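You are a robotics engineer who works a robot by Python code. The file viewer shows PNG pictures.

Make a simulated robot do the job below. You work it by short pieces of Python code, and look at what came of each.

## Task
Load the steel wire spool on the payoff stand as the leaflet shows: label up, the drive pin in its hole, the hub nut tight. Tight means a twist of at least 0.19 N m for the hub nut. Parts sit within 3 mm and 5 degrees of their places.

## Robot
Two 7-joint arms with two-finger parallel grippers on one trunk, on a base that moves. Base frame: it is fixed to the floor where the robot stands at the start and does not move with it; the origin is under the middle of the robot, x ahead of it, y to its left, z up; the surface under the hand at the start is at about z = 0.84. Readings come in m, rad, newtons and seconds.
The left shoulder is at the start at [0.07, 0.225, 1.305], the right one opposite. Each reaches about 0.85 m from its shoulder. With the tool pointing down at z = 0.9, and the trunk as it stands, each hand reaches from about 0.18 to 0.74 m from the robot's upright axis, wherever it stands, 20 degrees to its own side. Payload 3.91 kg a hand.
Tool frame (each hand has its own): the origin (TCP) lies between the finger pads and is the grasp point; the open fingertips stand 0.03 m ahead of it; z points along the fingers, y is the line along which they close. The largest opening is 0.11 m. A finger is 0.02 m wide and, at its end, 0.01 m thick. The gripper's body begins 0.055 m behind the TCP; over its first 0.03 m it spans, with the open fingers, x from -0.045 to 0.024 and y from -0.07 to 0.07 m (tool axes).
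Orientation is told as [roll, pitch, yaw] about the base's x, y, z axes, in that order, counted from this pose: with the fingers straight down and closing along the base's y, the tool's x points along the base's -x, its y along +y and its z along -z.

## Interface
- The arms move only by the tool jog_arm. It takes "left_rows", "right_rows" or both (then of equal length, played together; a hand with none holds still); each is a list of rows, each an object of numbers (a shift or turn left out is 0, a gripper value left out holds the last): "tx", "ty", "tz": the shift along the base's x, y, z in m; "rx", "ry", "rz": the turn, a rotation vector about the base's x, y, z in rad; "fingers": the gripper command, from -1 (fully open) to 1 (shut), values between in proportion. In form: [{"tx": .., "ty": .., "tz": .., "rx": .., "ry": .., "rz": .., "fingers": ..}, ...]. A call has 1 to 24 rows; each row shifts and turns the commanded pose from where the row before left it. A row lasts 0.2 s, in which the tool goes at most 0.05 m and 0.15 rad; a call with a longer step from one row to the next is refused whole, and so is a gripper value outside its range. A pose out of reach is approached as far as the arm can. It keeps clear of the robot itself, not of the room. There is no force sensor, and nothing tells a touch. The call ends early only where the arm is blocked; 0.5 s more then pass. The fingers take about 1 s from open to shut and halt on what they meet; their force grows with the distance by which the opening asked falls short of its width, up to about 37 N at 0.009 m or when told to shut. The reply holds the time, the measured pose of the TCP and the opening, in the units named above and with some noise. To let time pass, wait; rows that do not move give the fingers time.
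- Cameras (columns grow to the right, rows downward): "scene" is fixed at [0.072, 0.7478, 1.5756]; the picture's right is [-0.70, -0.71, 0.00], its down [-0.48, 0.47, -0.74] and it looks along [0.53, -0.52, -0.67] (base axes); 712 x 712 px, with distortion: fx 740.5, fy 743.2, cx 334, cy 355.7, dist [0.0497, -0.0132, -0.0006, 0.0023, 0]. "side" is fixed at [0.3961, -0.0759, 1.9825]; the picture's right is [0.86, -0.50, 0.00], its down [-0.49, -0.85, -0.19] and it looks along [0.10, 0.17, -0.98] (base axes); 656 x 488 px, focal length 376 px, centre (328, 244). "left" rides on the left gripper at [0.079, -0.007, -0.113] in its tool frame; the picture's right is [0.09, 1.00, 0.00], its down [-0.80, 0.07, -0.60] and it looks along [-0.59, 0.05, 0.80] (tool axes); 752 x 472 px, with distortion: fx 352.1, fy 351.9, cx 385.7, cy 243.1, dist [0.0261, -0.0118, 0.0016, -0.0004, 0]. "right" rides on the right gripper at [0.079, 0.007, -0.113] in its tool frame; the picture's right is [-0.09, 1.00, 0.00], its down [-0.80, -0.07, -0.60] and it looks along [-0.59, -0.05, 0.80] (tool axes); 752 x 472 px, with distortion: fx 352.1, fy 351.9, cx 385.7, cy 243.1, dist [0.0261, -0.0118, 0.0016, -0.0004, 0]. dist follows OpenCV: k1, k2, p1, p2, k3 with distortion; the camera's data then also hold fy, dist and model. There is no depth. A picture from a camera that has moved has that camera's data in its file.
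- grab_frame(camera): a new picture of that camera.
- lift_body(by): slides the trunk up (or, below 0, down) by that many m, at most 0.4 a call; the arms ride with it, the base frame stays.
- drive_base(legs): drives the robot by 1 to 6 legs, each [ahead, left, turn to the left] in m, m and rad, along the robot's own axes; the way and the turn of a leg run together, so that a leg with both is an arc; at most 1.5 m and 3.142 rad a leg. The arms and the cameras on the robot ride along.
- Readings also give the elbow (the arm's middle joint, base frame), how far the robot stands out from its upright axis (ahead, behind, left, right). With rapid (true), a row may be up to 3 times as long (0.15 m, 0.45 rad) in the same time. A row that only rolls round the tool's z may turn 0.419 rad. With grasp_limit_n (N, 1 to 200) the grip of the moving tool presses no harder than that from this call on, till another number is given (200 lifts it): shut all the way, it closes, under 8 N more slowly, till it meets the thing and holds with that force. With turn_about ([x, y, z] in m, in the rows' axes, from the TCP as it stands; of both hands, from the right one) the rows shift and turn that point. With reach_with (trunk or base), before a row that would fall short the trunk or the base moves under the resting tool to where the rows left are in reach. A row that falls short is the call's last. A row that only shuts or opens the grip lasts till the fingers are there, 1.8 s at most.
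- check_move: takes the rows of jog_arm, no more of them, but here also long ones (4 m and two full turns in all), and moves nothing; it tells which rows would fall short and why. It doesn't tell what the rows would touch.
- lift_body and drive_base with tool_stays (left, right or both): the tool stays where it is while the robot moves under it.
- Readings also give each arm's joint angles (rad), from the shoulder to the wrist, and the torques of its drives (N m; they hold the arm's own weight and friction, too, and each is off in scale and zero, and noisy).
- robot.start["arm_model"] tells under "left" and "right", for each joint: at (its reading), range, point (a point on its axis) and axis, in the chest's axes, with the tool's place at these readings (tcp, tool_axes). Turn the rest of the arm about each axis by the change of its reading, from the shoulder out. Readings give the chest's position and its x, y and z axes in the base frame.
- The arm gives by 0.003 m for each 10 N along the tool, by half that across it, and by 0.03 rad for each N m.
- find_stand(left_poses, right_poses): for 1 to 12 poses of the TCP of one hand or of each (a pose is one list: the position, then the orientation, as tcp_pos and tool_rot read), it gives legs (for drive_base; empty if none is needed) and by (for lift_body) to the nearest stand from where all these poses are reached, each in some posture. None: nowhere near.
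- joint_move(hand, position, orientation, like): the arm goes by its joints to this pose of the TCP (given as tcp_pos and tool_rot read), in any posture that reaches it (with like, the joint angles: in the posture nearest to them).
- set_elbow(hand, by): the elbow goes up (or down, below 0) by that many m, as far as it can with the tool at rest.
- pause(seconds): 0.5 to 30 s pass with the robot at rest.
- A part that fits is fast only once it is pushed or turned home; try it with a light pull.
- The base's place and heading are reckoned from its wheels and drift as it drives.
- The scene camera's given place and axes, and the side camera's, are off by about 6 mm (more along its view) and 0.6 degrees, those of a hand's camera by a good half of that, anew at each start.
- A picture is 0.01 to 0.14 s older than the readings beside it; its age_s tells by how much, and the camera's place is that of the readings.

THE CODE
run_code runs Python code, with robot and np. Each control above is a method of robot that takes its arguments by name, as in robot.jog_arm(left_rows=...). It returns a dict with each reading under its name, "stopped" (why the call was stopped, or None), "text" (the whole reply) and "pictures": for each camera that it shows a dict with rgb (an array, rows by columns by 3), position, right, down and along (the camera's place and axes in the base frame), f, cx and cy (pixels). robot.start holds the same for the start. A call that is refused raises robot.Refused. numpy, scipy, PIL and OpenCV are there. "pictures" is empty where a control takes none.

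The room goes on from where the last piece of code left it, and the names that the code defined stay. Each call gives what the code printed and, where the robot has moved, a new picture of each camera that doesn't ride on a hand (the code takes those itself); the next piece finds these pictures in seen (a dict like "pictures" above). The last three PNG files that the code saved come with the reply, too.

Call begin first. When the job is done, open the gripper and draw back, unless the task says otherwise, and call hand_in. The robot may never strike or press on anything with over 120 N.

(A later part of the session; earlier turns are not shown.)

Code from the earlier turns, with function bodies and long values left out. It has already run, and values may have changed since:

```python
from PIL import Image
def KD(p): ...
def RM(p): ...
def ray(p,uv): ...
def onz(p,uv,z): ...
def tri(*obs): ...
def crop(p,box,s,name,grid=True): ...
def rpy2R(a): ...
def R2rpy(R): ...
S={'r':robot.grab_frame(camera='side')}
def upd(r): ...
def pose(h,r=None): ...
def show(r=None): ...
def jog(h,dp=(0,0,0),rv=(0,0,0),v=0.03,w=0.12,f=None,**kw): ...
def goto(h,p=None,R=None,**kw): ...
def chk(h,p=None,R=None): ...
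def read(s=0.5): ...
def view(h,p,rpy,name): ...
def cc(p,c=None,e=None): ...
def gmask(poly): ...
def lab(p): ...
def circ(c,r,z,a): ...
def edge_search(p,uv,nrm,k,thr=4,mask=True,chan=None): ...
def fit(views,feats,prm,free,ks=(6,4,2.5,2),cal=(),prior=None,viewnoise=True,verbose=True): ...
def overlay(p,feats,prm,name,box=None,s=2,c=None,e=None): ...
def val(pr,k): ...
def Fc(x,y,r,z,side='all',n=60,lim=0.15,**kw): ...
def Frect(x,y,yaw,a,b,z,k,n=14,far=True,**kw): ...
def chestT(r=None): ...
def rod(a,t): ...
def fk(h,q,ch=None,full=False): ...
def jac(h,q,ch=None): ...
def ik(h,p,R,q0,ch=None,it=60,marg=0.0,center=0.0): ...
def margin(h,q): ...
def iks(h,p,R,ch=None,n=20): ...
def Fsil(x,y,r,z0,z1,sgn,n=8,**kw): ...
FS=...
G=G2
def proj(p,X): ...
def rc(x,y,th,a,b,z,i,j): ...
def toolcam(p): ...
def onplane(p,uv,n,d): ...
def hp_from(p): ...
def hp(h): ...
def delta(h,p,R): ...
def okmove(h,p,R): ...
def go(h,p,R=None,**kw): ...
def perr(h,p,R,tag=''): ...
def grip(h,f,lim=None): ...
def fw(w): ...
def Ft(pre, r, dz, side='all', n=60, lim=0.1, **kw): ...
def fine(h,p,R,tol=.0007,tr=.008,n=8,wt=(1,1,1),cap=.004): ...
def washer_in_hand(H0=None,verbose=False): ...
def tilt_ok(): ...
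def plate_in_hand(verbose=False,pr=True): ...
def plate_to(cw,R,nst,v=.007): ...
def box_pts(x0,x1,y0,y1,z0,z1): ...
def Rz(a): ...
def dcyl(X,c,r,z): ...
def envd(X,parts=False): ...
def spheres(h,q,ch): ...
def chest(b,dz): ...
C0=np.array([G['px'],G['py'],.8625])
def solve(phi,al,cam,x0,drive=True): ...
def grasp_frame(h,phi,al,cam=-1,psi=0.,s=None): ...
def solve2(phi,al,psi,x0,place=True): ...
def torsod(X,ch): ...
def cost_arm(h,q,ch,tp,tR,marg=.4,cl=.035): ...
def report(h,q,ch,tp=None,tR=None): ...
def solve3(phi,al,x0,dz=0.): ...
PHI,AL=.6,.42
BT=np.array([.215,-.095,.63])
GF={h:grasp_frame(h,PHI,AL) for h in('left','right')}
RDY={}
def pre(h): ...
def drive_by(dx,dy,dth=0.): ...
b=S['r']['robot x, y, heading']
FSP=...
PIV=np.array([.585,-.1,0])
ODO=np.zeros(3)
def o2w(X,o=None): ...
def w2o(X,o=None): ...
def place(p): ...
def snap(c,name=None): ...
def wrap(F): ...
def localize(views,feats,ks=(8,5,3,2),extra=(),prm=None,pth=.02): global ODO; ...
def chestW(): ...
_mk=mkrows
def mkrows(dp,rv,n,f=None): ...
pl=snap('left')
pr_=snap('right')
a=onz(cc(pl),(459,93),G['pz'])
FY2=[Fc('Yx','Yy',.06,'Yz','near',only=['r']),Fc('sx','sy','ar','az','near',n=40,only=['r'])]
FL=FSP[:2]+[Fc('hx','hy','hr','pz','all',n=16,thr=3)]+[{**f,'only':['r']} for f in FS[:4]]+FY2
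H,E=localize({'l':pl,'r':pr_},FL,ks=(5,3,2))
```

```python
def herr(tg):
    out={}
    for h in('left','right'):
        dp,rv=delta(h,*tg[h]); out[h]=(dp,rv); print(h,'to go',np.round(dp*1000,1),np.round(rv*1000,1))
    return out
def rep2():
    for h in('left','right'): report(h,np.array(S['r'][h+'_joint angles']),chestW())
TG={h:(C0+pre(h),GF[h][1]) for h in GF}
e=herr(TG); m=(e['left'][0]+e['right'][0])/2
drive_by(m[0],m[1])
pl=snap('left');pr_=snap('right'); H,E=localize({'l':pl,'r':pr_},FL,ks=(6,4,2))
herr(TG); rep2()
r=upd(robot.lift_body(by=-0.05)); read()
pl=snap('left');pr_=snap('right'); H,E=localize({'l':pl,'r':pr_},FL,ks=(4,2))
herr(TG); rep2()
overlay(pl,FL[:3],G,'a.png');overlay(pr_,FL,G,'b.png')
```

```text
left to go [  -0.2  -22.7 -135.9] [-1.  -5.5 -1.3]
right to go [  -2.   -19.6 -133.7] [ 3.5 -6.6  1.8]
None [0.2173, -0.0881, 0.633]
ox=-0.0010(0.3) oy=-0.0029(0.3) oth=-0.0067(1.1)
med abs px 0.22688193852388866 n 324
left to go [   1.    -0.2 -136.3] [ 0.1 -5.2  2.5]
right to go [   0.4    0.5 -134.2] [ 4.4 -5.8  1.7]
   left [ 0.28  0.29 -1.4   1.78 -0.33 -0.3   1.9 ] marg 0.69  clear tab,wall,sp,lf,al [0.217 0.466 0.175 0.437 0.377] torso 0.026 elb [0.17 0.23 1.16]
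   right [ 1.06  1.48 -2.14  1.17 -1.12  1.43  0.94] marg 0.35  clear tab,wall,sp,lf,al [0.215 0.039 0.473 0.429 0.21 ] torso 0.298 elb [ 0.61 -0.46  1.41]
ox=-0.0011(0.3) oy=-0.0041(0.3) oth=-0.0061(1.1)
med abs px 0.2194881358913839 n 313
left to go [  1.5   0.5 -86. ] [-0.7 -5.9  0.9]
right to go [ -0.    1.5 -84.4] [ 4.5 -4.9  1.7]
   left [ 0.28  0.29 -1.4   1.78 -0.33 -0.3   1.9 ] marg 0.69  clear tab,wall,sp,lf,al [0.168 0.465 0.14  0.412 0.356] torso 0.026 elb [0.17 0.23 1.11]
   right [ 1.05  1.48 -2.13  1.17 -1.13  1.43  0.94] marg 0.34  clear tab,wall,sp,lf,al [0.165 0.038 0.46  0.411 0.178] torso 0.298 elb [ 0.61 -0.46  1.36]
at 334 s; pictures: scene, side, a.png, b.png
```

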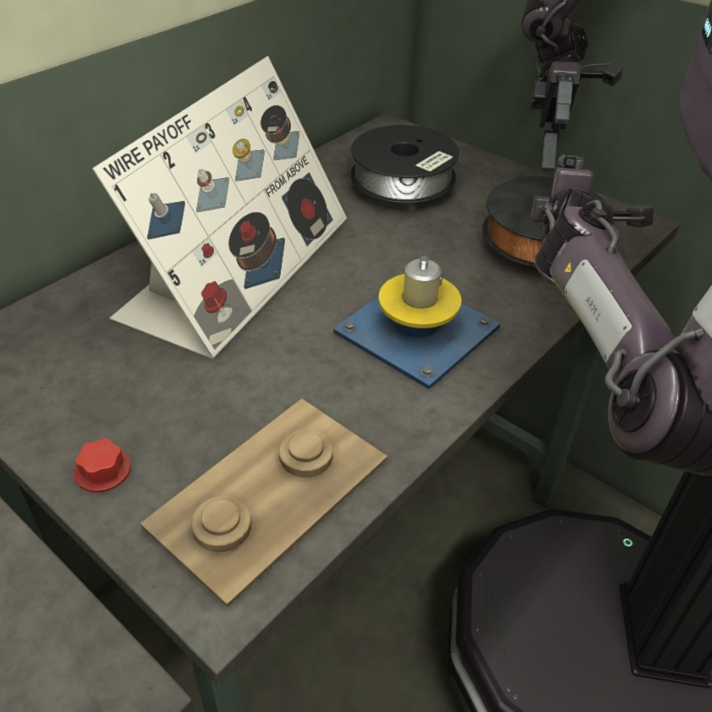

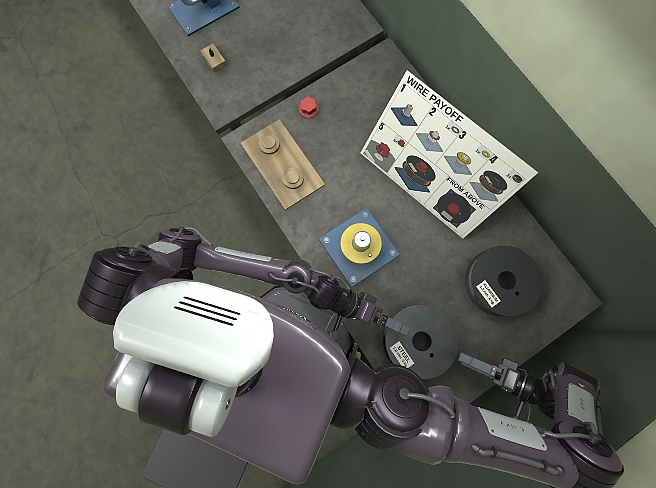

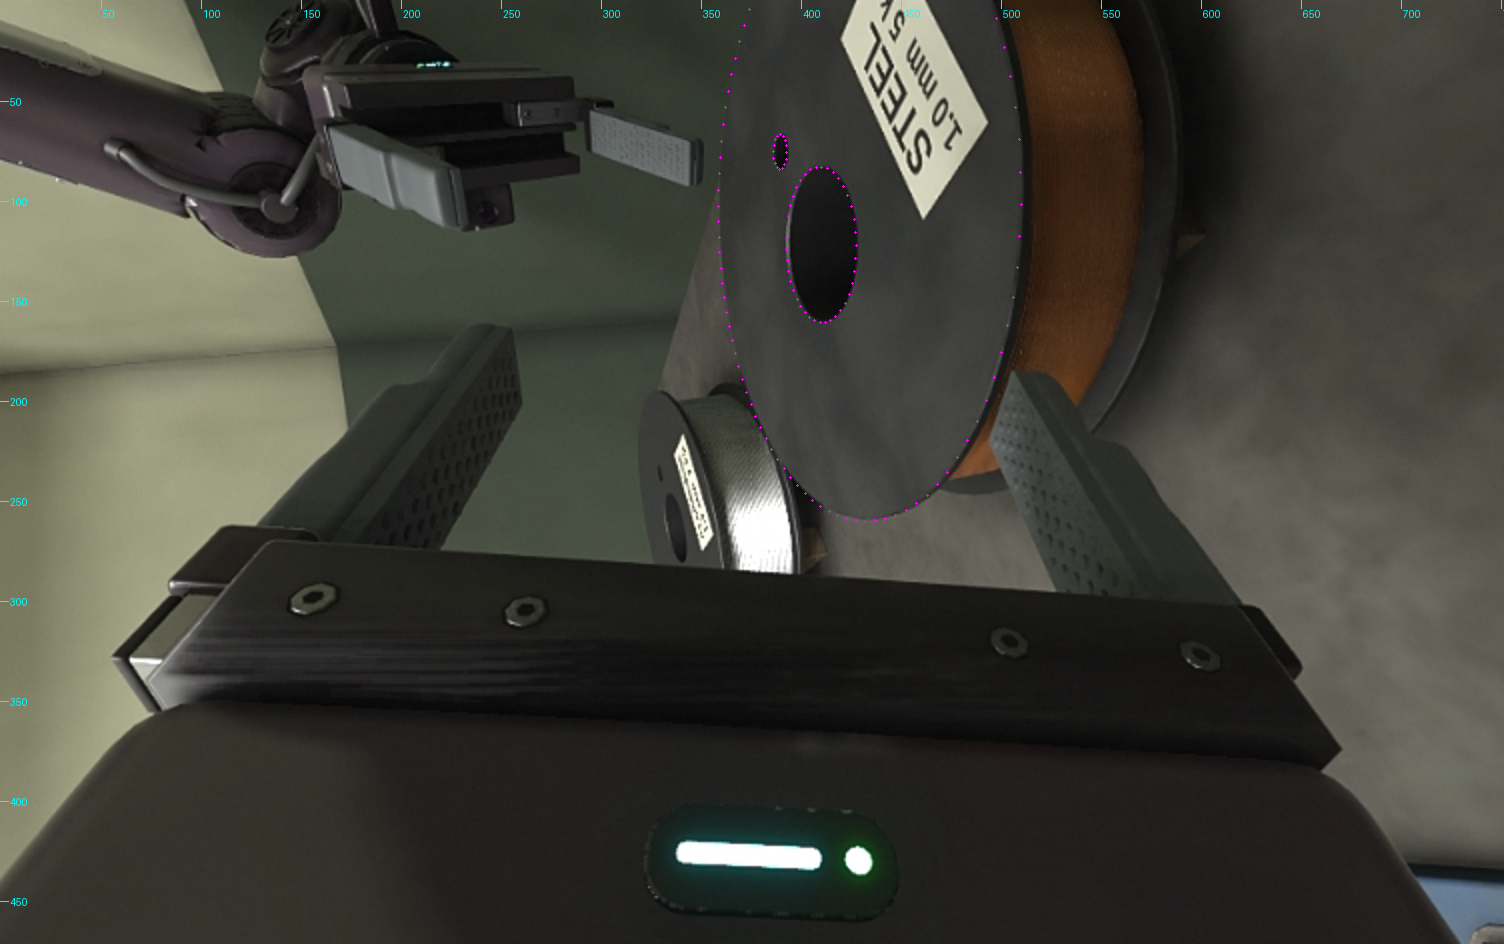

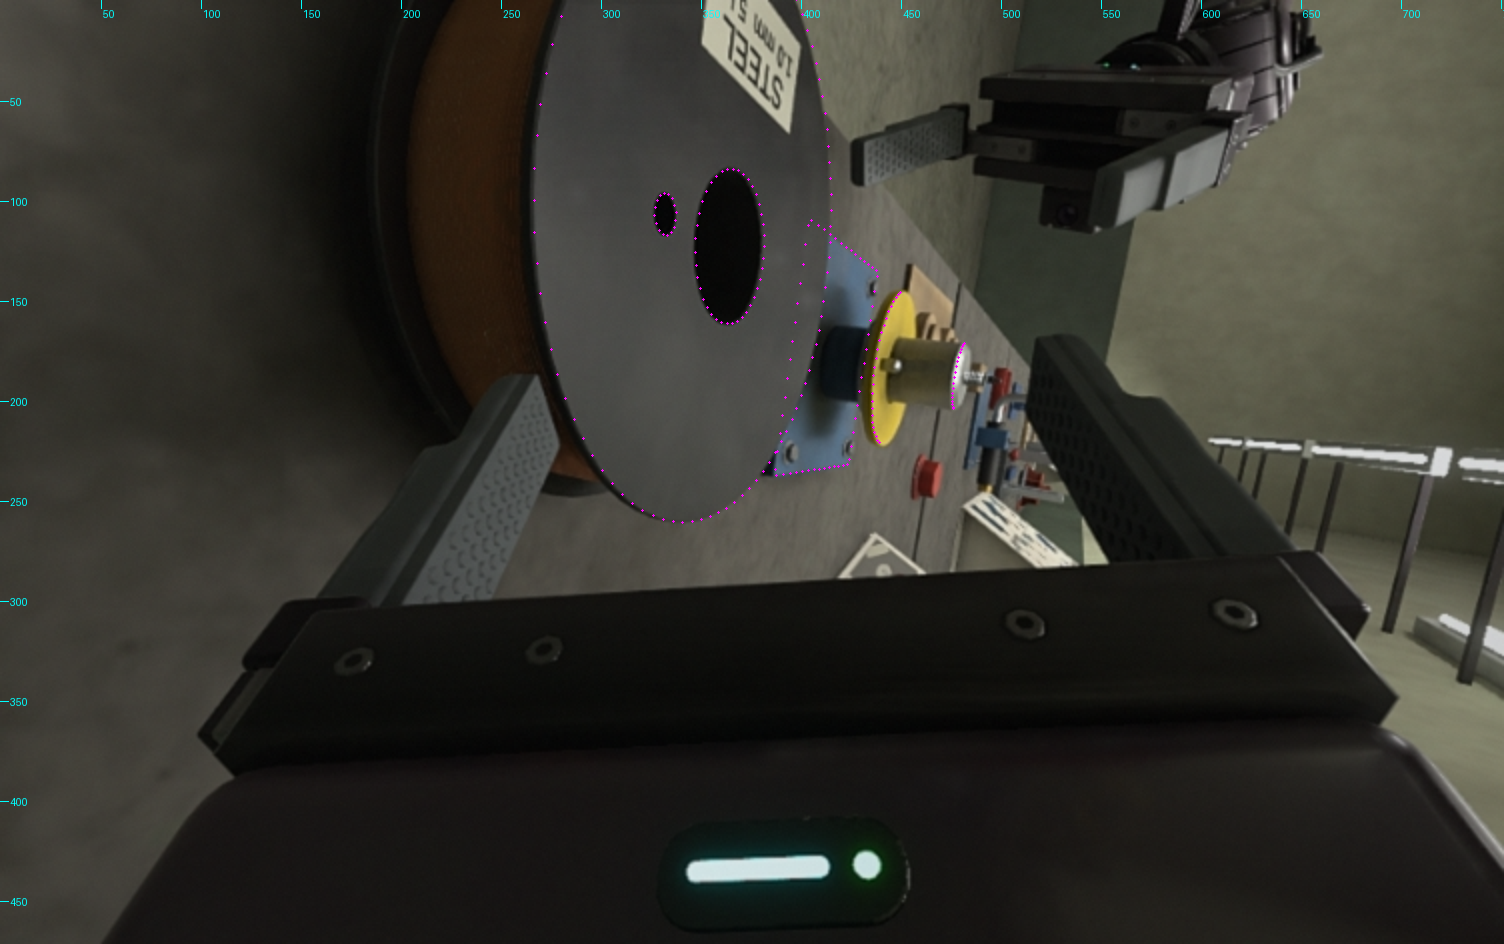

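```python
def grip2(f,lim=None):
    kw={} if lim is None else dict(grasp_limit_n=lim)
    r=upd(robot.jog_arm(left_rows=[dict(fingers=float(f))],right_rows=[dict(fingers=float(f))],**kw)); read(); print('w',S['r']['left_width'],S['r']['right_width'],r['stopped'])
def jog2(dl,dr,rl=(0,0,0),rr=(0,0,0),v=.004,f=None,wait=True,**kw):
    n=max(1,int(np.ceil(max(np.linalg.norm(dl),np.linalg.norm(dr))/v)))
    r=upd(robot.jog_arm(left_rows=mkrows(dl,rl,n,f),right_rows=mkrows(dr,rr,n,f),**kw))
    if r['stopped']: print('STOPPED',r['stopped'])
    if wait: read()
    return r
def tips(Cb=None):
    Cb=C0 if Cb is None else Cb
    for h in('left','right'):
        p,R=hp(h); w=S['r'][h+'_width']; n=R[:,1]*np.sign(R[2,1]); d=R[:,2]
        lo=p+d*.0304-n*w/2; up=p+d*.0304+n*w/2; low=lo-n*.01
        f=lambda X:(round(np.hypot(*(X-Cb)[:2])*1000,1),round((X[2]-Cb[2])*1000,1))
        print(h,'lower pad tip r,z',*f(lo),' upper tip r,z',*f(up),' lowest above table %.1f'%((low[2]-.84)*1000),'tau',S['r'][h+'_joint torques'])
grip2(fw(.086),200); tips()
r=upd(robot.lift_body(by=-0.04)); read(); tips()
r=upd(robot.lift_body(by=-0.035)); read(); tips(); herr(TG); rep2()
pl=snap('left');pr_=snap('right')
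FSP2=[Fc('px','py','pr','pz','all',n=120,thr=3),Fc('px','py','pr','pb','near',n=120,thr=3),Fc('px','py','pi','pz','all',n=40,thr=3)]
overlay(pl,FSP2,G,'a.png',(200,0,600,300),3.5);overlay(pr_,FSP2,G,'b.png',(170,0,570,300),3.5)
```

```text
w 0.0861 0.086 None
left lower pad tip r,z 110.2 76.9  upper tip r,z 74.8 155.4  lowest above table 90.3 tau [5.56, -4.99, 3.4, 8.68, 0.74, 0.92, -0.08]
right lower pad tip r,z 108.8 76.4  upper tip r,z 73.8 155.0  lowest above table 89.8 tau [3.57, 8.28, 1.87, -1.13, -0.6, 0.76, 0.05]
left lower pad tip r,z 108.9 37.3  upper tip r,z 73.6 115.8  lowest above table 50.7 tau [5.77, -5.17, 3.61, 8.98, 0.73, 0.94, -0.07]
right lower pad tip r,z 107.3 36.8  upper tip r,z 72.3 115.3  lowest above table 50.1 tau [3.53, 8.24, 2.04, -0.83, -0.51, 0.67, 0.13]
left lower pad tip r,z 110.5 3.0  upper tip r,z 75.1 81.5  lowest above table 16.4 tau [5.75, -5.05, 3.37, 9.07, 0.7, 0.92, -0.09]
right lower pad tip r,z 106.8 1.7  upper tip r,z 71.8 80.3  lowest above table 15.1 tau [3.69, 8.06, 2.05, -1.06, -0.53, 0.71, 0.1]
left to go [  1.9   0.2 -11.9] [ 0.  -6.5 -0.2]
right to go [  2.2  -1.6 -10.5] [ 4.1 -8.3  2.1]
   left [ 0.28  0.29 -1.4   1.77 -0.32 -0.3   1.9 ] marg 0.69  clear tab,wall,sp,lf,al [0.094 0.465 0.093 0.384 0.34 ] torso 0.027 elb [0.17 0.23 1.04]
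   right [ 1.05  1.49 -2.13  1.19 -1.08  1.42  0.99] marg 0.39  clear tab,wall,sp,lf,al [0.09  0.04  0.409 0.388 0.144] torso 0.298 elb [ 0.6  -0.46  1.28]
at 339 s; pictures: scene, side, a.png, b.png
```

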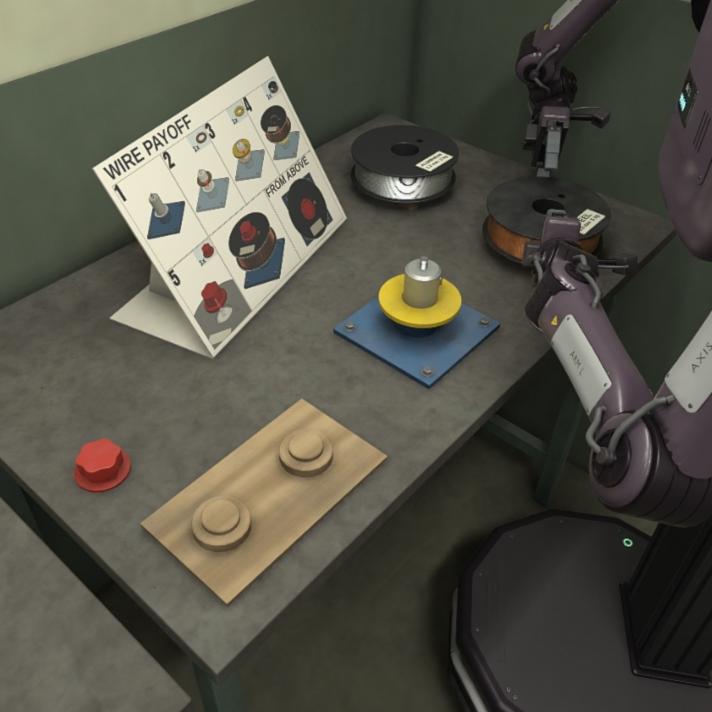

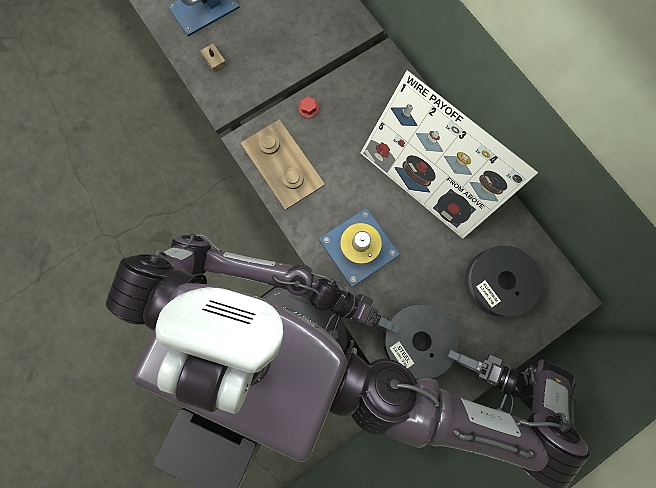

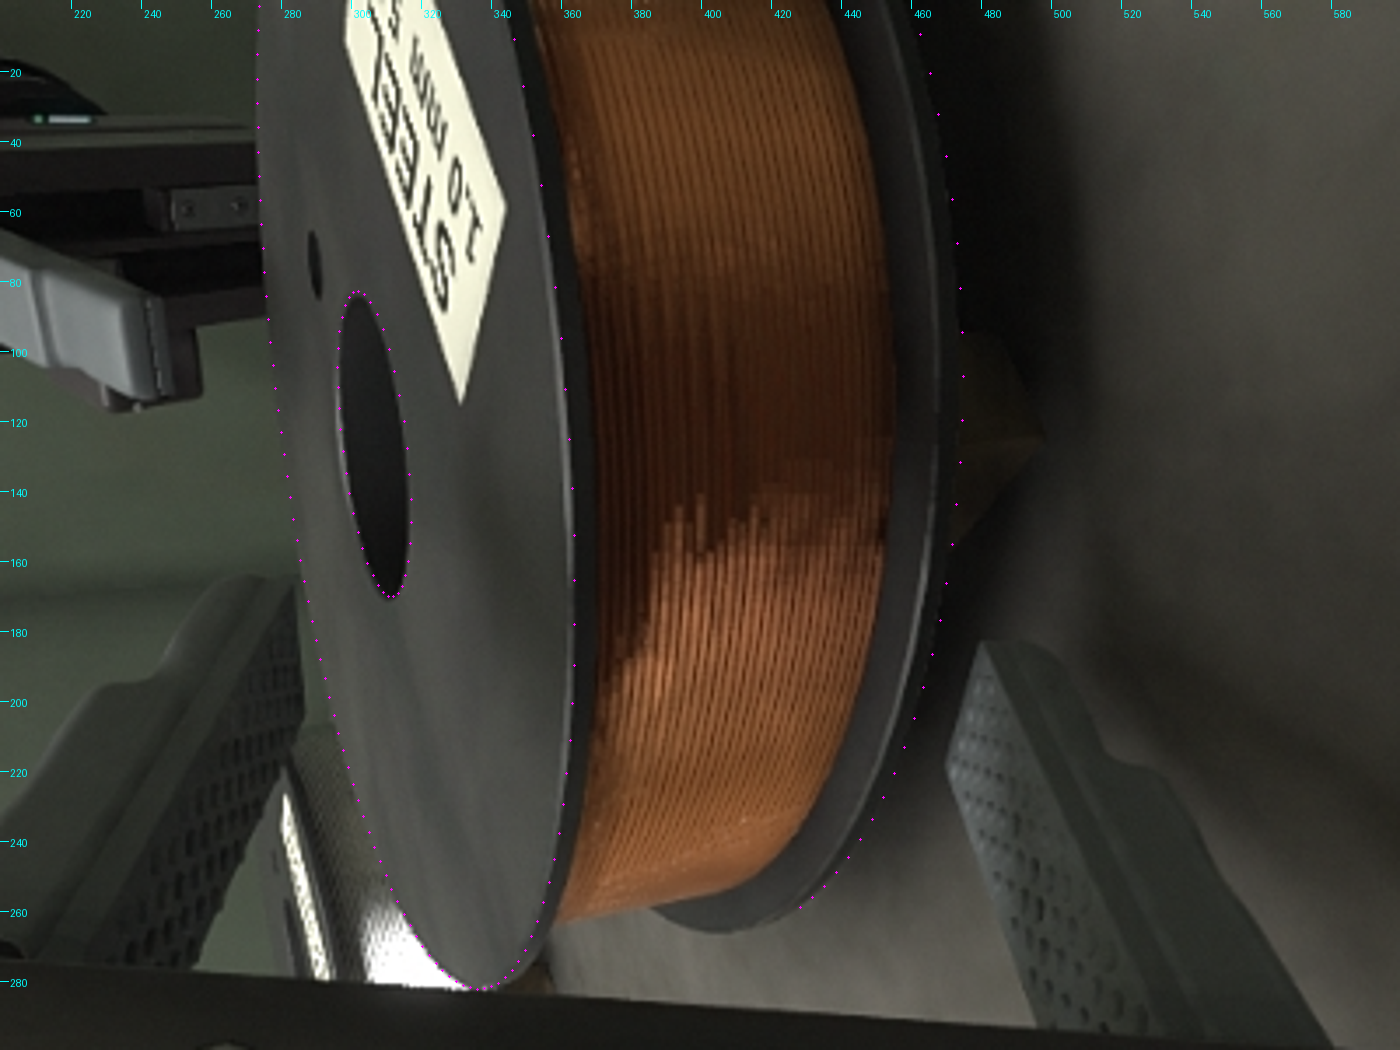

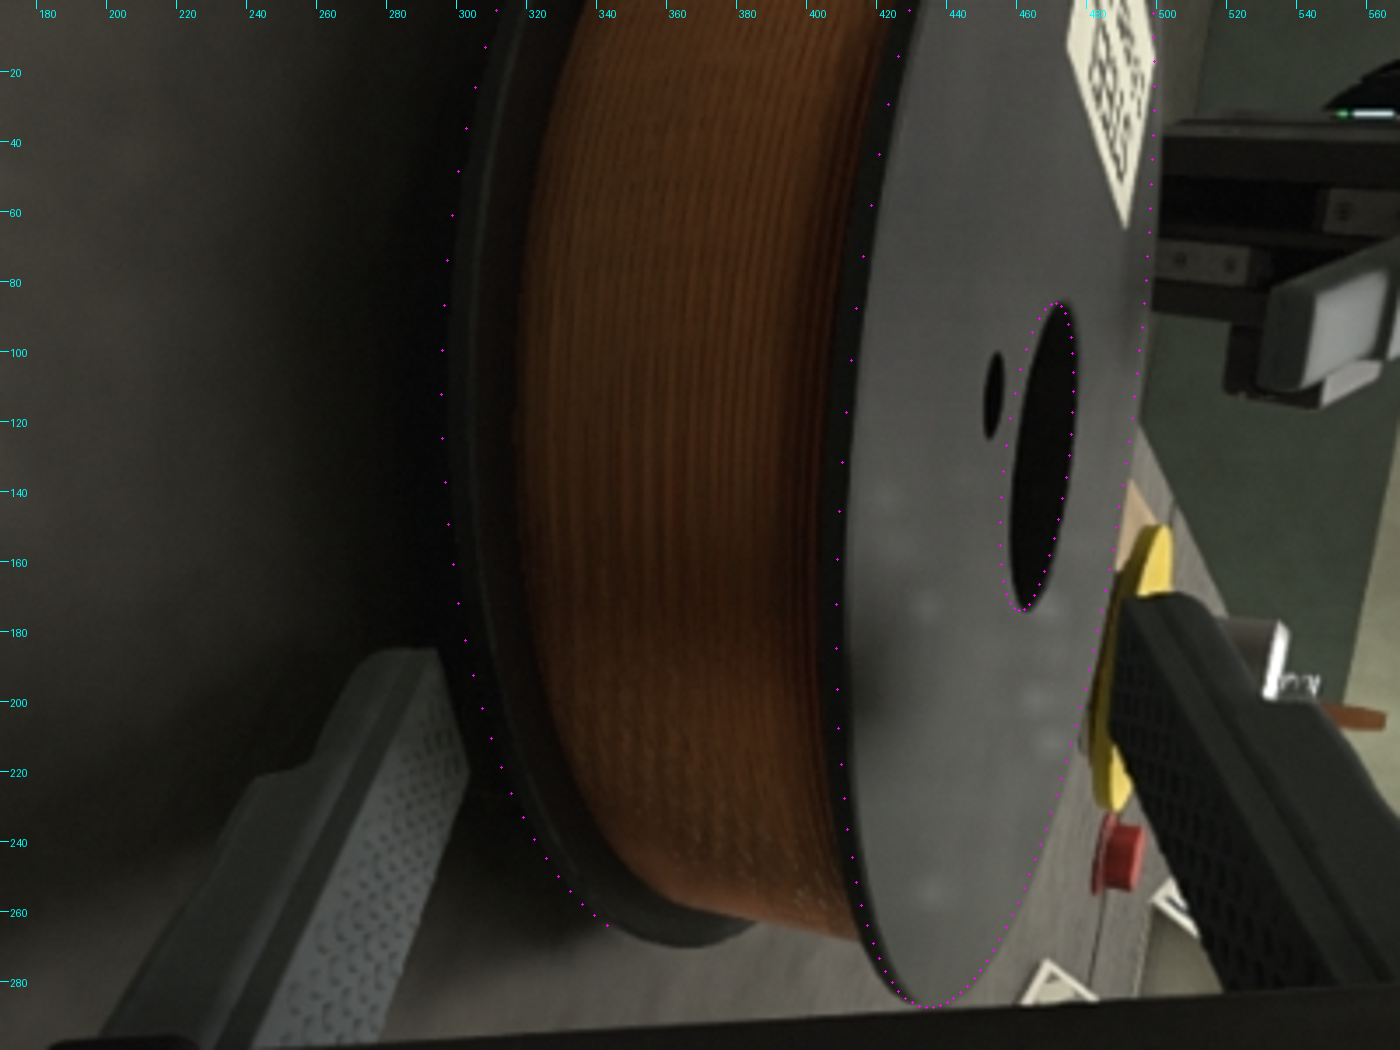

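```python
def to2(TG,gain=1.,v=.004,rg=.6,**kw):
    e={h:delta(h,*TG[h]) for h in TG}
    return jog2(e['left'][0]*gain,e['right'][0]*gain,e['left'][1]*rg,e['right'][1]*rg,v=v,**kw)
C0=np.array([G['px'],G['py'],.863])
TG={h:(C0+pre(h),GF[h][1]) for h in GF}
r=upd(robot.lift_body(by=-0.009)); read()
to2(TG,.7); herr(TG); tips()
TG={h:(C0+GF[h][0]+GF[h][4]*.007,GF[h][1]) for h in GF}
to2(TG,.5); to2(TG,1.); herr(TG); tips(); rep2()
pl=snap('left');pr_=snap('right')
overlay(pl,FSP2,G,'a.png',(200,0,600,300),3.5);overlay(pr_,FSP2,G,'b.png',(170,0,570,300),3.5)
```

```text
left to go [ 1.3 -2.  -0.3] [ 1.  -5.6  0.8]
right to go [0.8 0.  0.2] [ 2.  -5.5  2.5]
left lower pad tip r,z 111.9 -8.6  upper tip r,z 76.6 69.9  lowest above table 5.3 tau [5.54, -5.26, 3.62, 8.56, 0.66, 0.92, -0.06]
right lower pad tip r,z 108.9 -9.0  upper tip r,z 73.9 69.6  lowest above table 4.9 tau [3.67, 6.85, 1.89, -1.26, -0.65, 0.77, 0.1]
left to go [ 0.9 -0.8  1.5] [ 0.3  3.6 -0.8]
right to go [-2.1 -0.9  0.9] [4.3 5.4 2.4]
left lower pad tip r,z 88.4 -10.3  upper tip r,z 53.5 68.4  lowest above table 3.5 tau [5.6, -5.99, 3.74, 8.84, 0.68, 0.96, -0.07]
right lower pad tip r,z 88.2 -9.7  upper tip r,z 52.6 68.6  lowest above table 4.2 tau [3.04, 8.0, 2.59, -0.94, -0.42, 0.84, 0.09]
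   left [ 0.28  0.22 -1.4   1.71 -0.31 -0.3   1.88] marg 0.62  clear tab,wall,sp,lf,al [0.08  0.447 0.083 0.374 0.322] torso 0.030 elb [0.18 0.21 1.02]
   right [ 1.02  1.58 -2.05  1.34 -0.91  1.33  1.18] marg 0.52  clear tab,wall,sp,lf,al [0.081 0.051 0.401 0.38  0.134] torso 0.302 elb [ 0.59 -0.48  1.29]
at 345 s; pictures: scene, side, a.png, b.png
```

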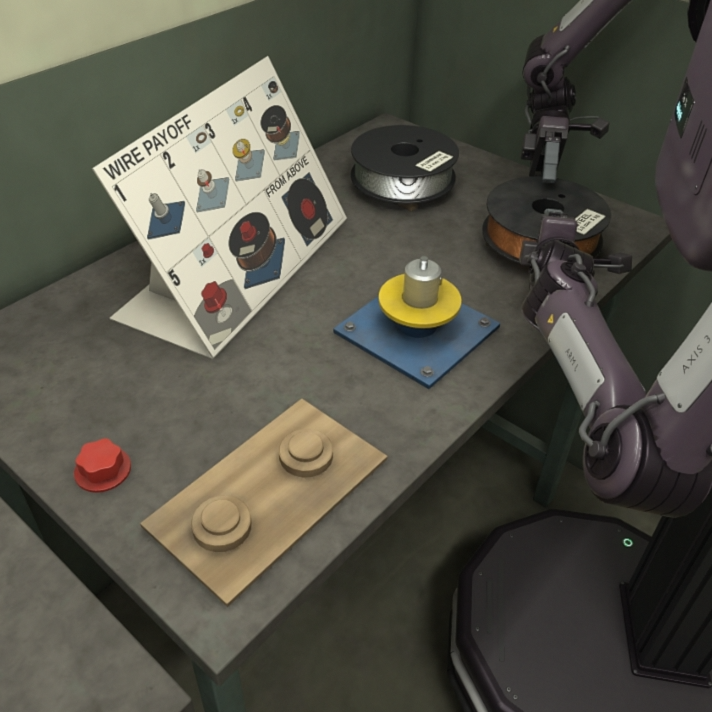

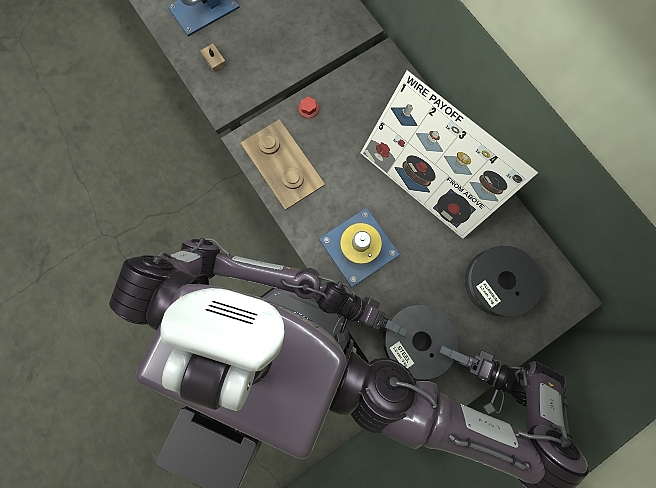

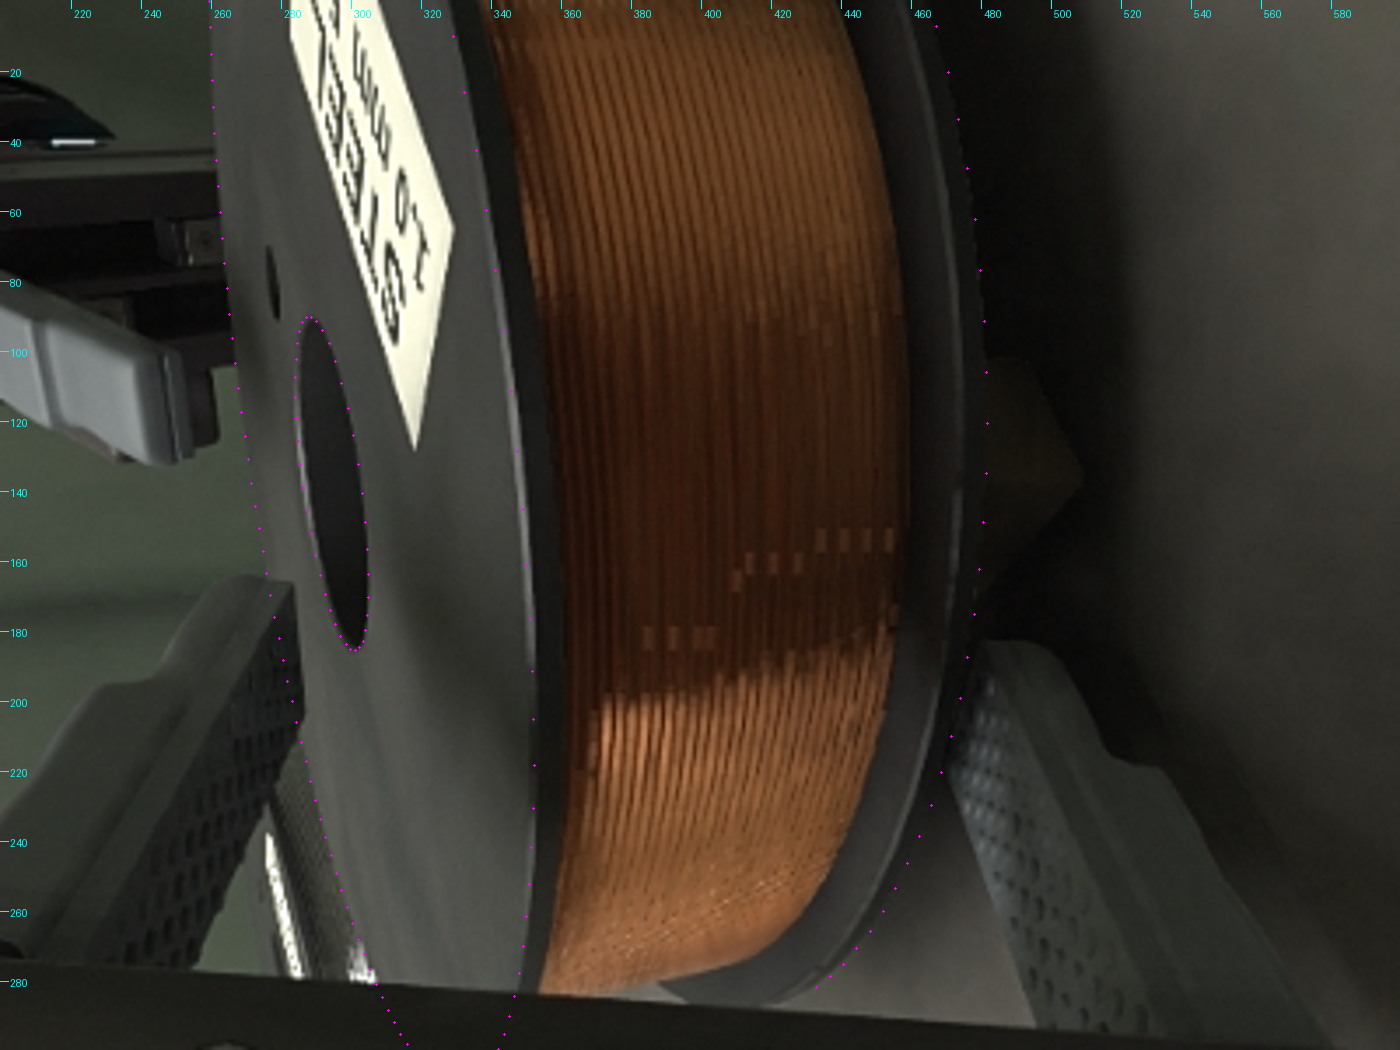

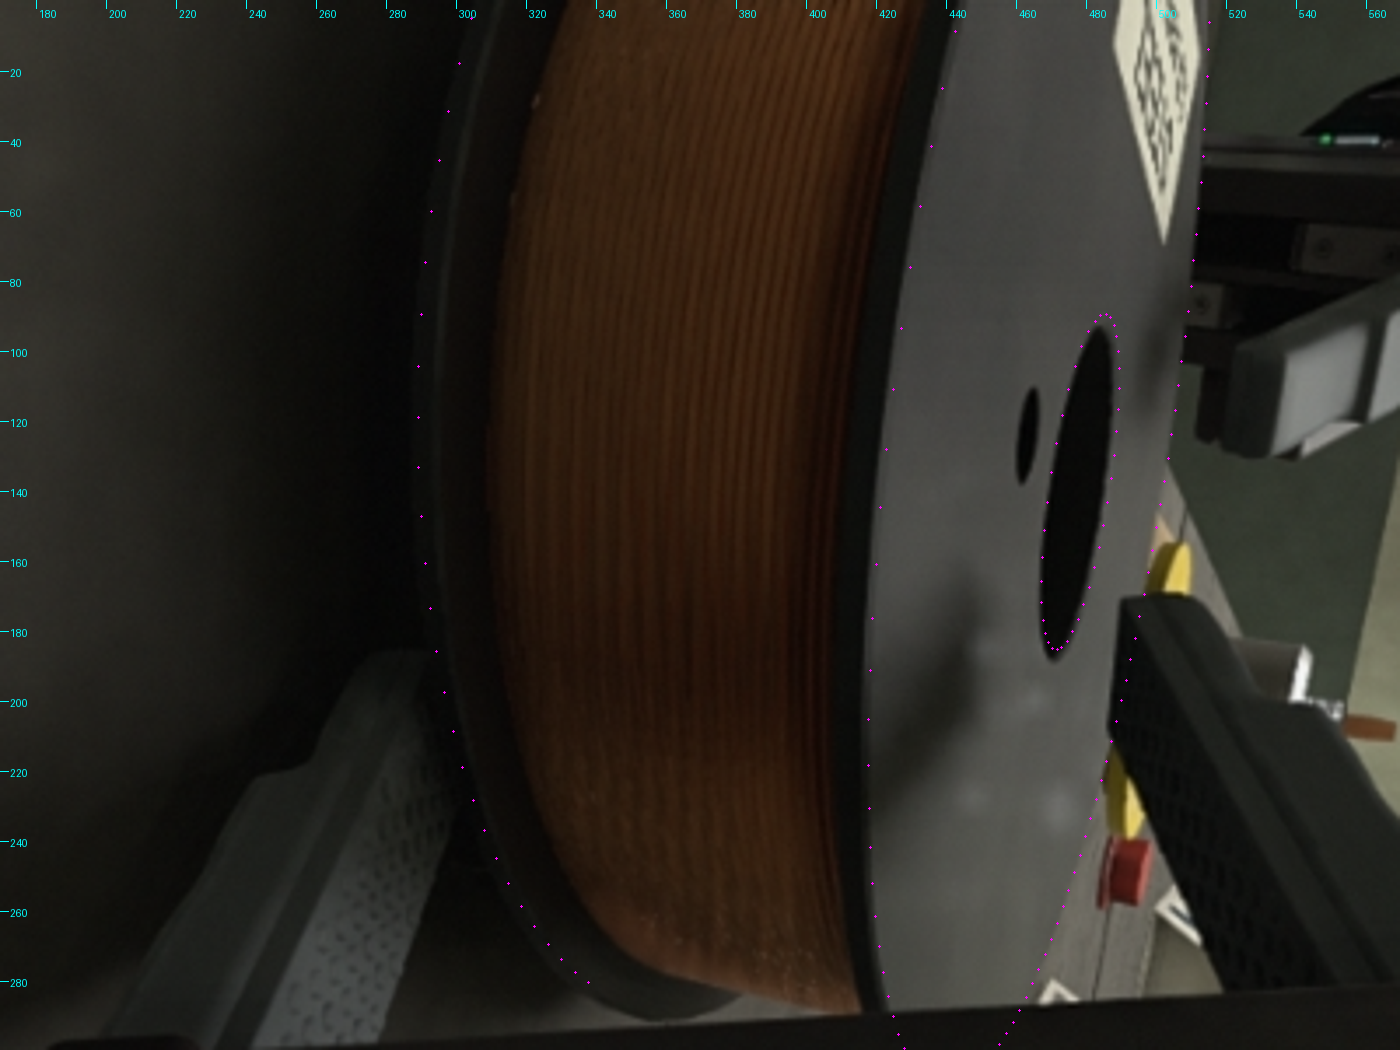

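```python
GF={h:grasp_frame(h,PHI,AL,s=.018) for h in('left','right')}; wg=GF['left'][2]; print(wg)
for w in(.086,.081,.076,.072):
    if w<.086: grip2(fw(w))
    TG={h:(C0+GF[h][0]+GF[h][4]*((w-wg)/2-.002),GF[h][1]) for h in GF}
    to2(TG,.9,rg=.3); tips()
TG={h:(C0+GF[h][0],GF[h][1]) for h in GF}
herr(TG)
tauL0=np.array(S['r']['left_joint torques']);tauR0=np.array(S['r']['right_joint torques'])
grip2(1,200); read(1.0); tips(); herr(TG)
pl=snap('left');pr_=snap('right')
overlay(pl,FSP2,G,'a.png',(200,0,600,300),3.5);overlay(pr_,FSP2,G,'b.png',(170,0,570,300),3.5)
```

```text
0.06772581007707851
left lower pad tip r,z 83.0 -8.9  upper tip r,z 47.9 69.7  lowest above table 4.9 tau [5.79, -6.82, 3.49, 9.77, 0.69, 1.18, -0.08]
right lower pad tip r,z 83.0 -9.4  upper tip r,z 48.1 69.2  lowest above table 4.5 tau [3.15, 7.34, 2.69, -0.81, -0.43, 0.87, 0.06]
w 0.0822 0.0817 None
left lower pad tip r,z 82.3 -8.0  upper tip r,z 48.9 66.6  lowest above table 5.9 tau [4.93, -8.77, 2.61, 11.28, 0.34, 1.88, 0.07]
right lower pad tip r,z 84.2 -8.3  upper tip r,z 51.3 65.9  lowest above table 5.5 tau [4.12, 7.17, 3.48, 0.21, -0.3, 1.35, -0.02]
w 0.077 0.0776 None
left lower pad tip r,z 83.4 -7.8  upper tip r,z 52.3 61.6  lowest above table 6.1 tau [6.11, -6.15, 3.73, 9.0, 0.76, 0.97, -0.06]
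right lower pad tip r,z 84.4 -9.2  upper tip r,z 53.0 61.4  lowest above table 4.6 tau [3.41, 8.88, 3.0, 0.85, -0.87, 2.04, 0.1]
w 0.073 0.0735 None
left lower pad tip r,z 84.4 -8.2  upper tip r,z 55.2 58.0  lowest above table 5.6 tau [5.62, -7.79, 3.1, 10.05, 0.39, 1.4, 0.05]
right lower pad tip r,z 83.3 -7.8  upper tip r,z 53.9 58.7  lowest above table 6.0 tau [3.86, 8.36, 2.82, -0.45, -0.6, 1.26, 0.04]
left to go [ 1.3  0.4 -1.4] [ 2.5  3.3 -4.3]
right to go [ 0.8 -0.4 -1.9] [-3.5 -3.2 -1.5]
w 0.0667 0.0676 None
left lower pad tip r,z 82.9 -8.0  upper tip r,z 56.3 53.5  lowest above table 5.8 tau [6.27, -10.07, 3.99, 11.58, 1.15, 1.81, 0.02]
right lower pad tip r,z 83.7 -7.8  upper tip r,z 56.9 54.3  lowest above table 6.1 tau [3.99, 8.57, 3.22, 2.12, -1.14, 2.63, 0.06]
left to go [0.7 0.  1. ] [ 8.5  7.7 -2.4]
right to go [-1.1  0.5  0.5] [-10.2  -6.3  -2.1]
at 357 s; pictures: scene, side, a.png, b.png
```

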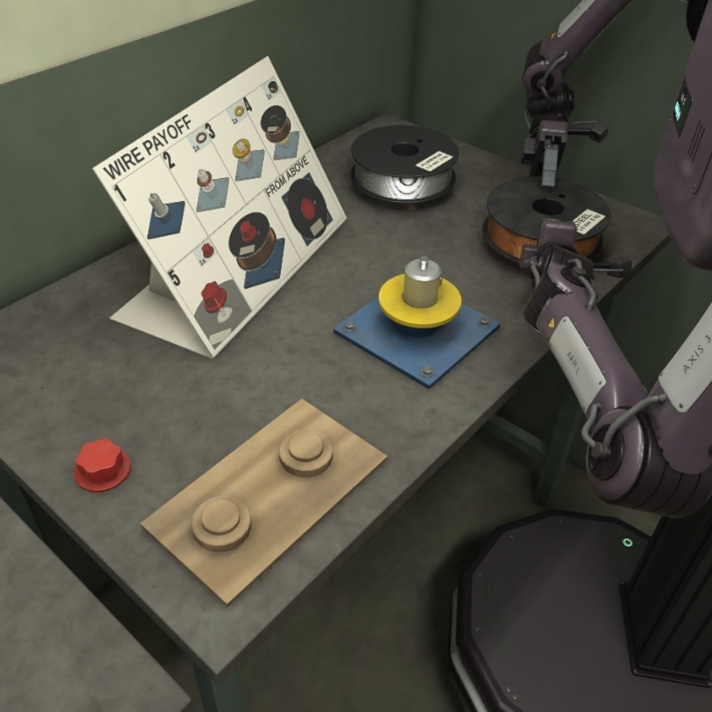

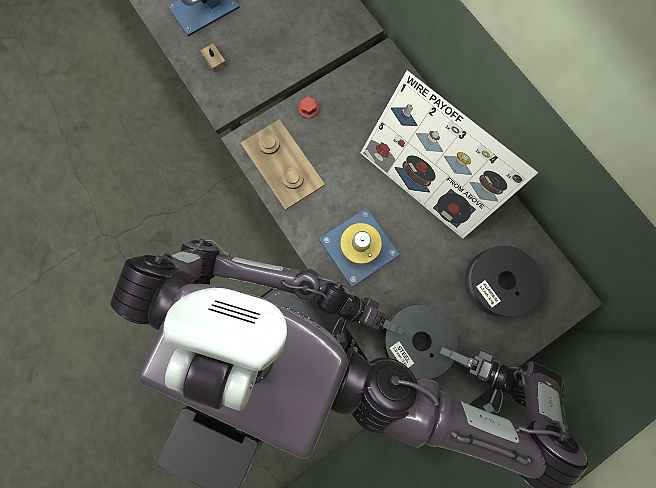

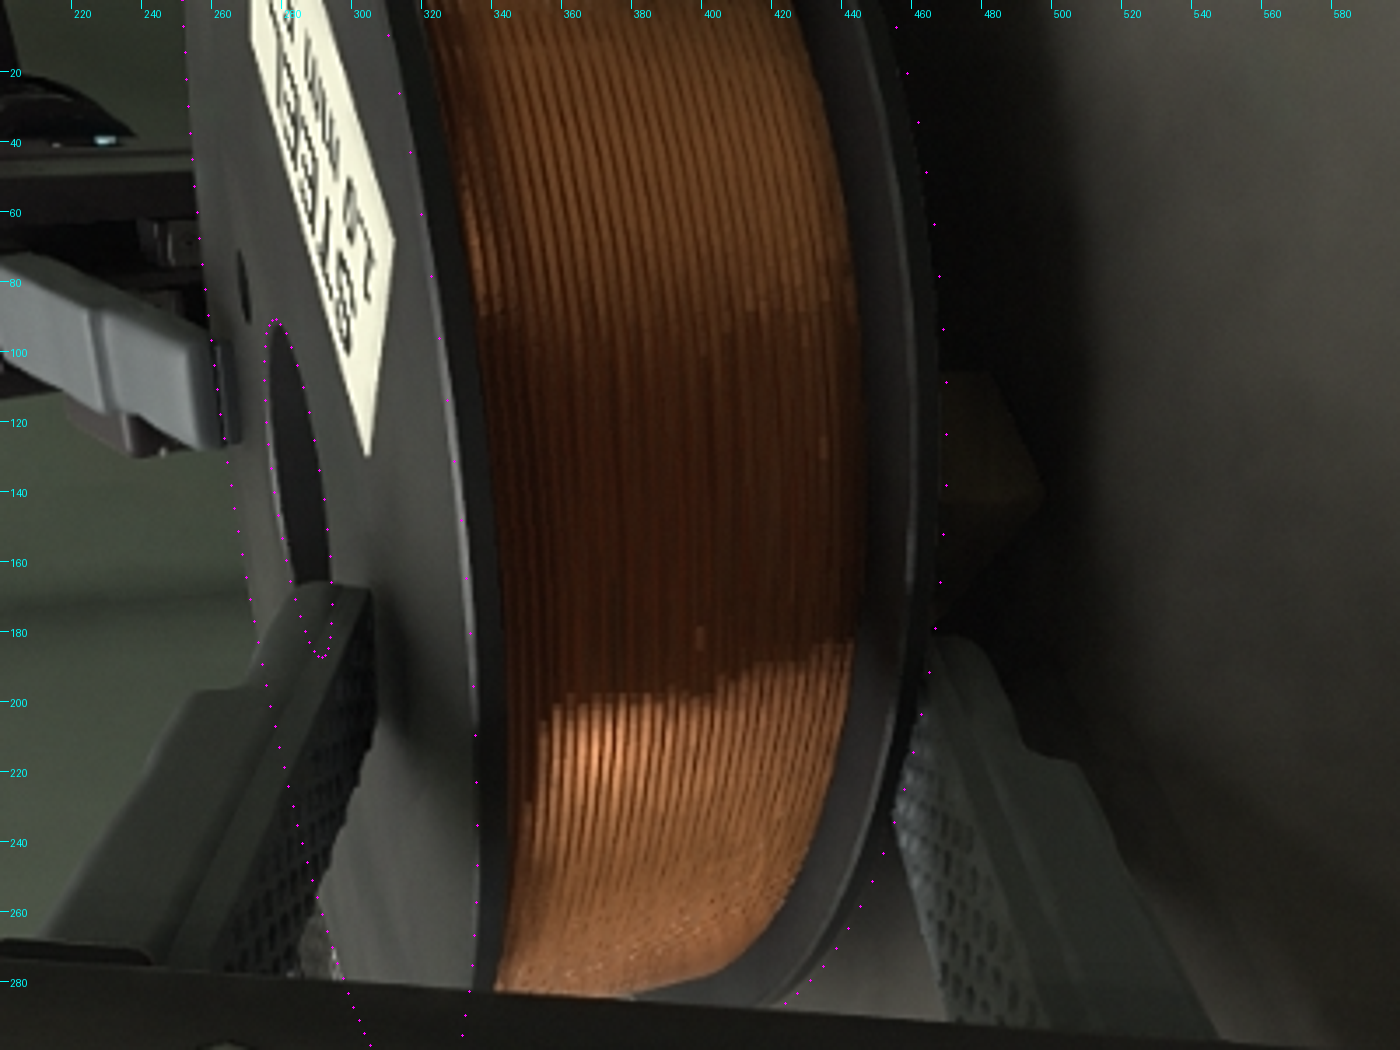

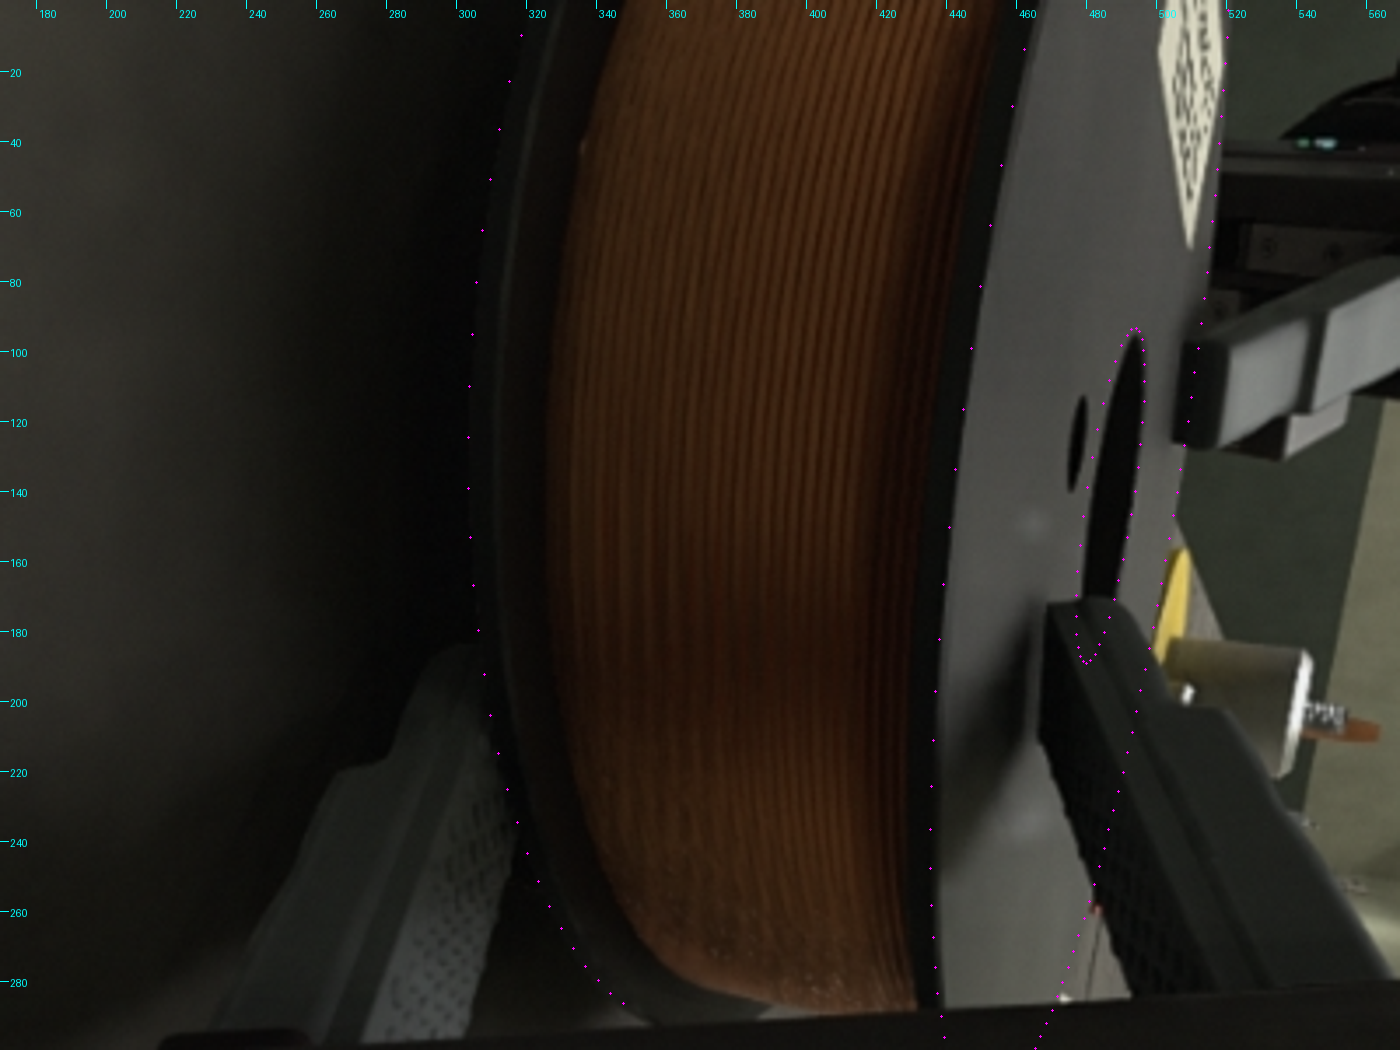

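```python
MK={'left':gmask([(0,440),(58,330),(86,288),(105,264),(212,264),(247,197),(270,195),(283,165),(306,166),(309,205),(280,278),(470,292),(454,230),(463,180),(482,180),(492,212),(508,215),(548,298),(640,305),(752,455),(752,472),(0,472)]),
    'right':gmask([(40,472),(112,392),(140,300),(228,298),(264,218),(280,215),(290,183),(308,182),(317,240),(302,296),(493,286),(465,208),(467,170),(490,169),(503,200),(521,201),(568,282),(668,276),(752,410),(752,472)])}
def Fhole(pre,n=16,**kw):
    def X(pr,a):
        Rm=rod(np.array([1.,0,0]),pr[pre+'a'])@rod(np.array([0,1.,0]),pr[pre+'b'])
        c=.045*np.array([np.cos(pr[pre+'h']),np.sin(pr[pre+'h'])])
        return circ(c,.0058,0,a)@Rm.T+np.array([pr[pre+'x'],pr[pre+'y'],pr[pre+'z']])
    return dict(t=lambda pr,cp:np.linspace(0,2*np.pi,n,endpoint=False),X=X,**kw)
FSPt=[Ft('S',.1,0,'all',n=160,thr=3),Ft('S',.0262,0,'all',n=40,thr=3),Ft('S',.092,-.0505,'near',n=160,lim=.3,thr=3,only=['l','r'],skip=['l','r']),Fhole('S',thr=3)]
def spool_pose(extra=None,pr=True,ks=(4,2,1.5)):
    pl=snap('left');pq=snap('right'); pl['mask']=MK['left'];pq['mask']=MK['right']
    mid=(pl['tcp']+pq['tcp'])/2; H=dict(S['SH']); c=mid+S['soff']; H.update(Sx=c[0],Sy=c[1],Sz=c[2])
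    vs={'l':pl,'r':pq}; vs.update(extra or {})
    H,_,E,obs=fit(vs,FSPt,H,list(H),ks=ks,verbose=False)
    c=np.array([H['Sx'],H['Sy'],H['Sz']]); S['SH']=H; S['soff']=c-mid; S['pl'],S['pq'],S['E']=pl,pq,E
    if pr: print('top centre',c,'tilt',round(H['Sa'],4),round(H['Sb'],4),'hole',round(H['Sh']+np.pi/2,4),'off',np.round(S['soff']*1000,1),'hands apart %.1f'%(1000*np.linalg.norm(pl['tcp']-pq['tcp'])),'w',S['r']['left_width'],S['r']['right_width'])
    return c,H
S['SH']=dict(Sx=0,Sy=0,Sz=0,Sa=0,Sb=0,Sh=-np.pi/2+.0575); S['soff']=np.array([G['px'],G['py'],G['pz']])-(hp('left')[0]+hp('right')[0])/2
spool_pose()
for k in range(4):
    r=upd(robot.lift_body(by=0.005)); read(); print(r['stopped'],S['r']['chest position'],S['r']['left_joint torques'],S['r']['right_joint torques']); c,H=spool_pose()
overlay(S['pl'],FSPt,H,'a.png',(200,0,600,300),3.5,e=S['E']['l']);overlay(S['pq'],FSPt,H,'b.png',(170,0,570,300),3.5,e=S['E']['r'])
```

```text
top centre [ 0.5845 -0.2627  0.9168] tilt 0.0027 -0.0057 hole 0.0619 off [ 0.5  1.1 18.8] hands apart 195.7 w 0.067 0.0676
None [0.222, -0.095, 1.3059] [7.64, -13.8, 5.68, 16.85, 1.89, 3.24, 0.05] [5.85, 11.13, 5.83, 2.6, -1.32, 5.12, -0.09]
top centre [ 0.5843 -0.2639  0.9167] tilt -0.0069 -0.0042 hole 0.062 off [ 1.6 -0.  18.3] hands apart 197.8 w 0.067 0.0675
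None [0.223, -0.0953, 1.3148] [8.34, -14.91, 6.21, 18.52, 1.99, 3.55, 0.05] [6.64, 11.33, 5.64, 2.68, -1.47, 5.48, -0.14]
top centre [ 0.5815 -0.2619  0.9213] tilt -0.0129 -0.0116 hole 0.0881 off [-0.5  2.5 18.6] hands apart 196.8 w 0.067 0.0669
None [0.2231, -0.0953, 1.3197] [7.9, -15.9, 6.1, 19.61, 1.99, 4.25, 0.12] [6.8, 11.0, 5.98, 1.64, -1.45, 5.1, -0.05]
top centre [ 0.5836 -0.2627  0.932 ] tilt -0.0089 -0.0123 hole 0.0596 off [-0.   2.1 18.7] hands apart 197.8 w 0.067 0.0668
None [0.2235, -0.0949, 1.3231] [8.7, -16.53, 6.75, 20.16, 2.17, 4.43, 0.16] [6.61, 11.73, 6.11, 2.39, -1.47, 5.01, -0.05]
top centre [ 0.5844 -0.2629  0.9385] tilt -0.0139 -0.0121 hole 0.0231 off [ 1.2  0.9 18.9] hands apart 196.7 w 0.067 0.0668
at 362 s; pictures: scene, side, a.png, b.png
```

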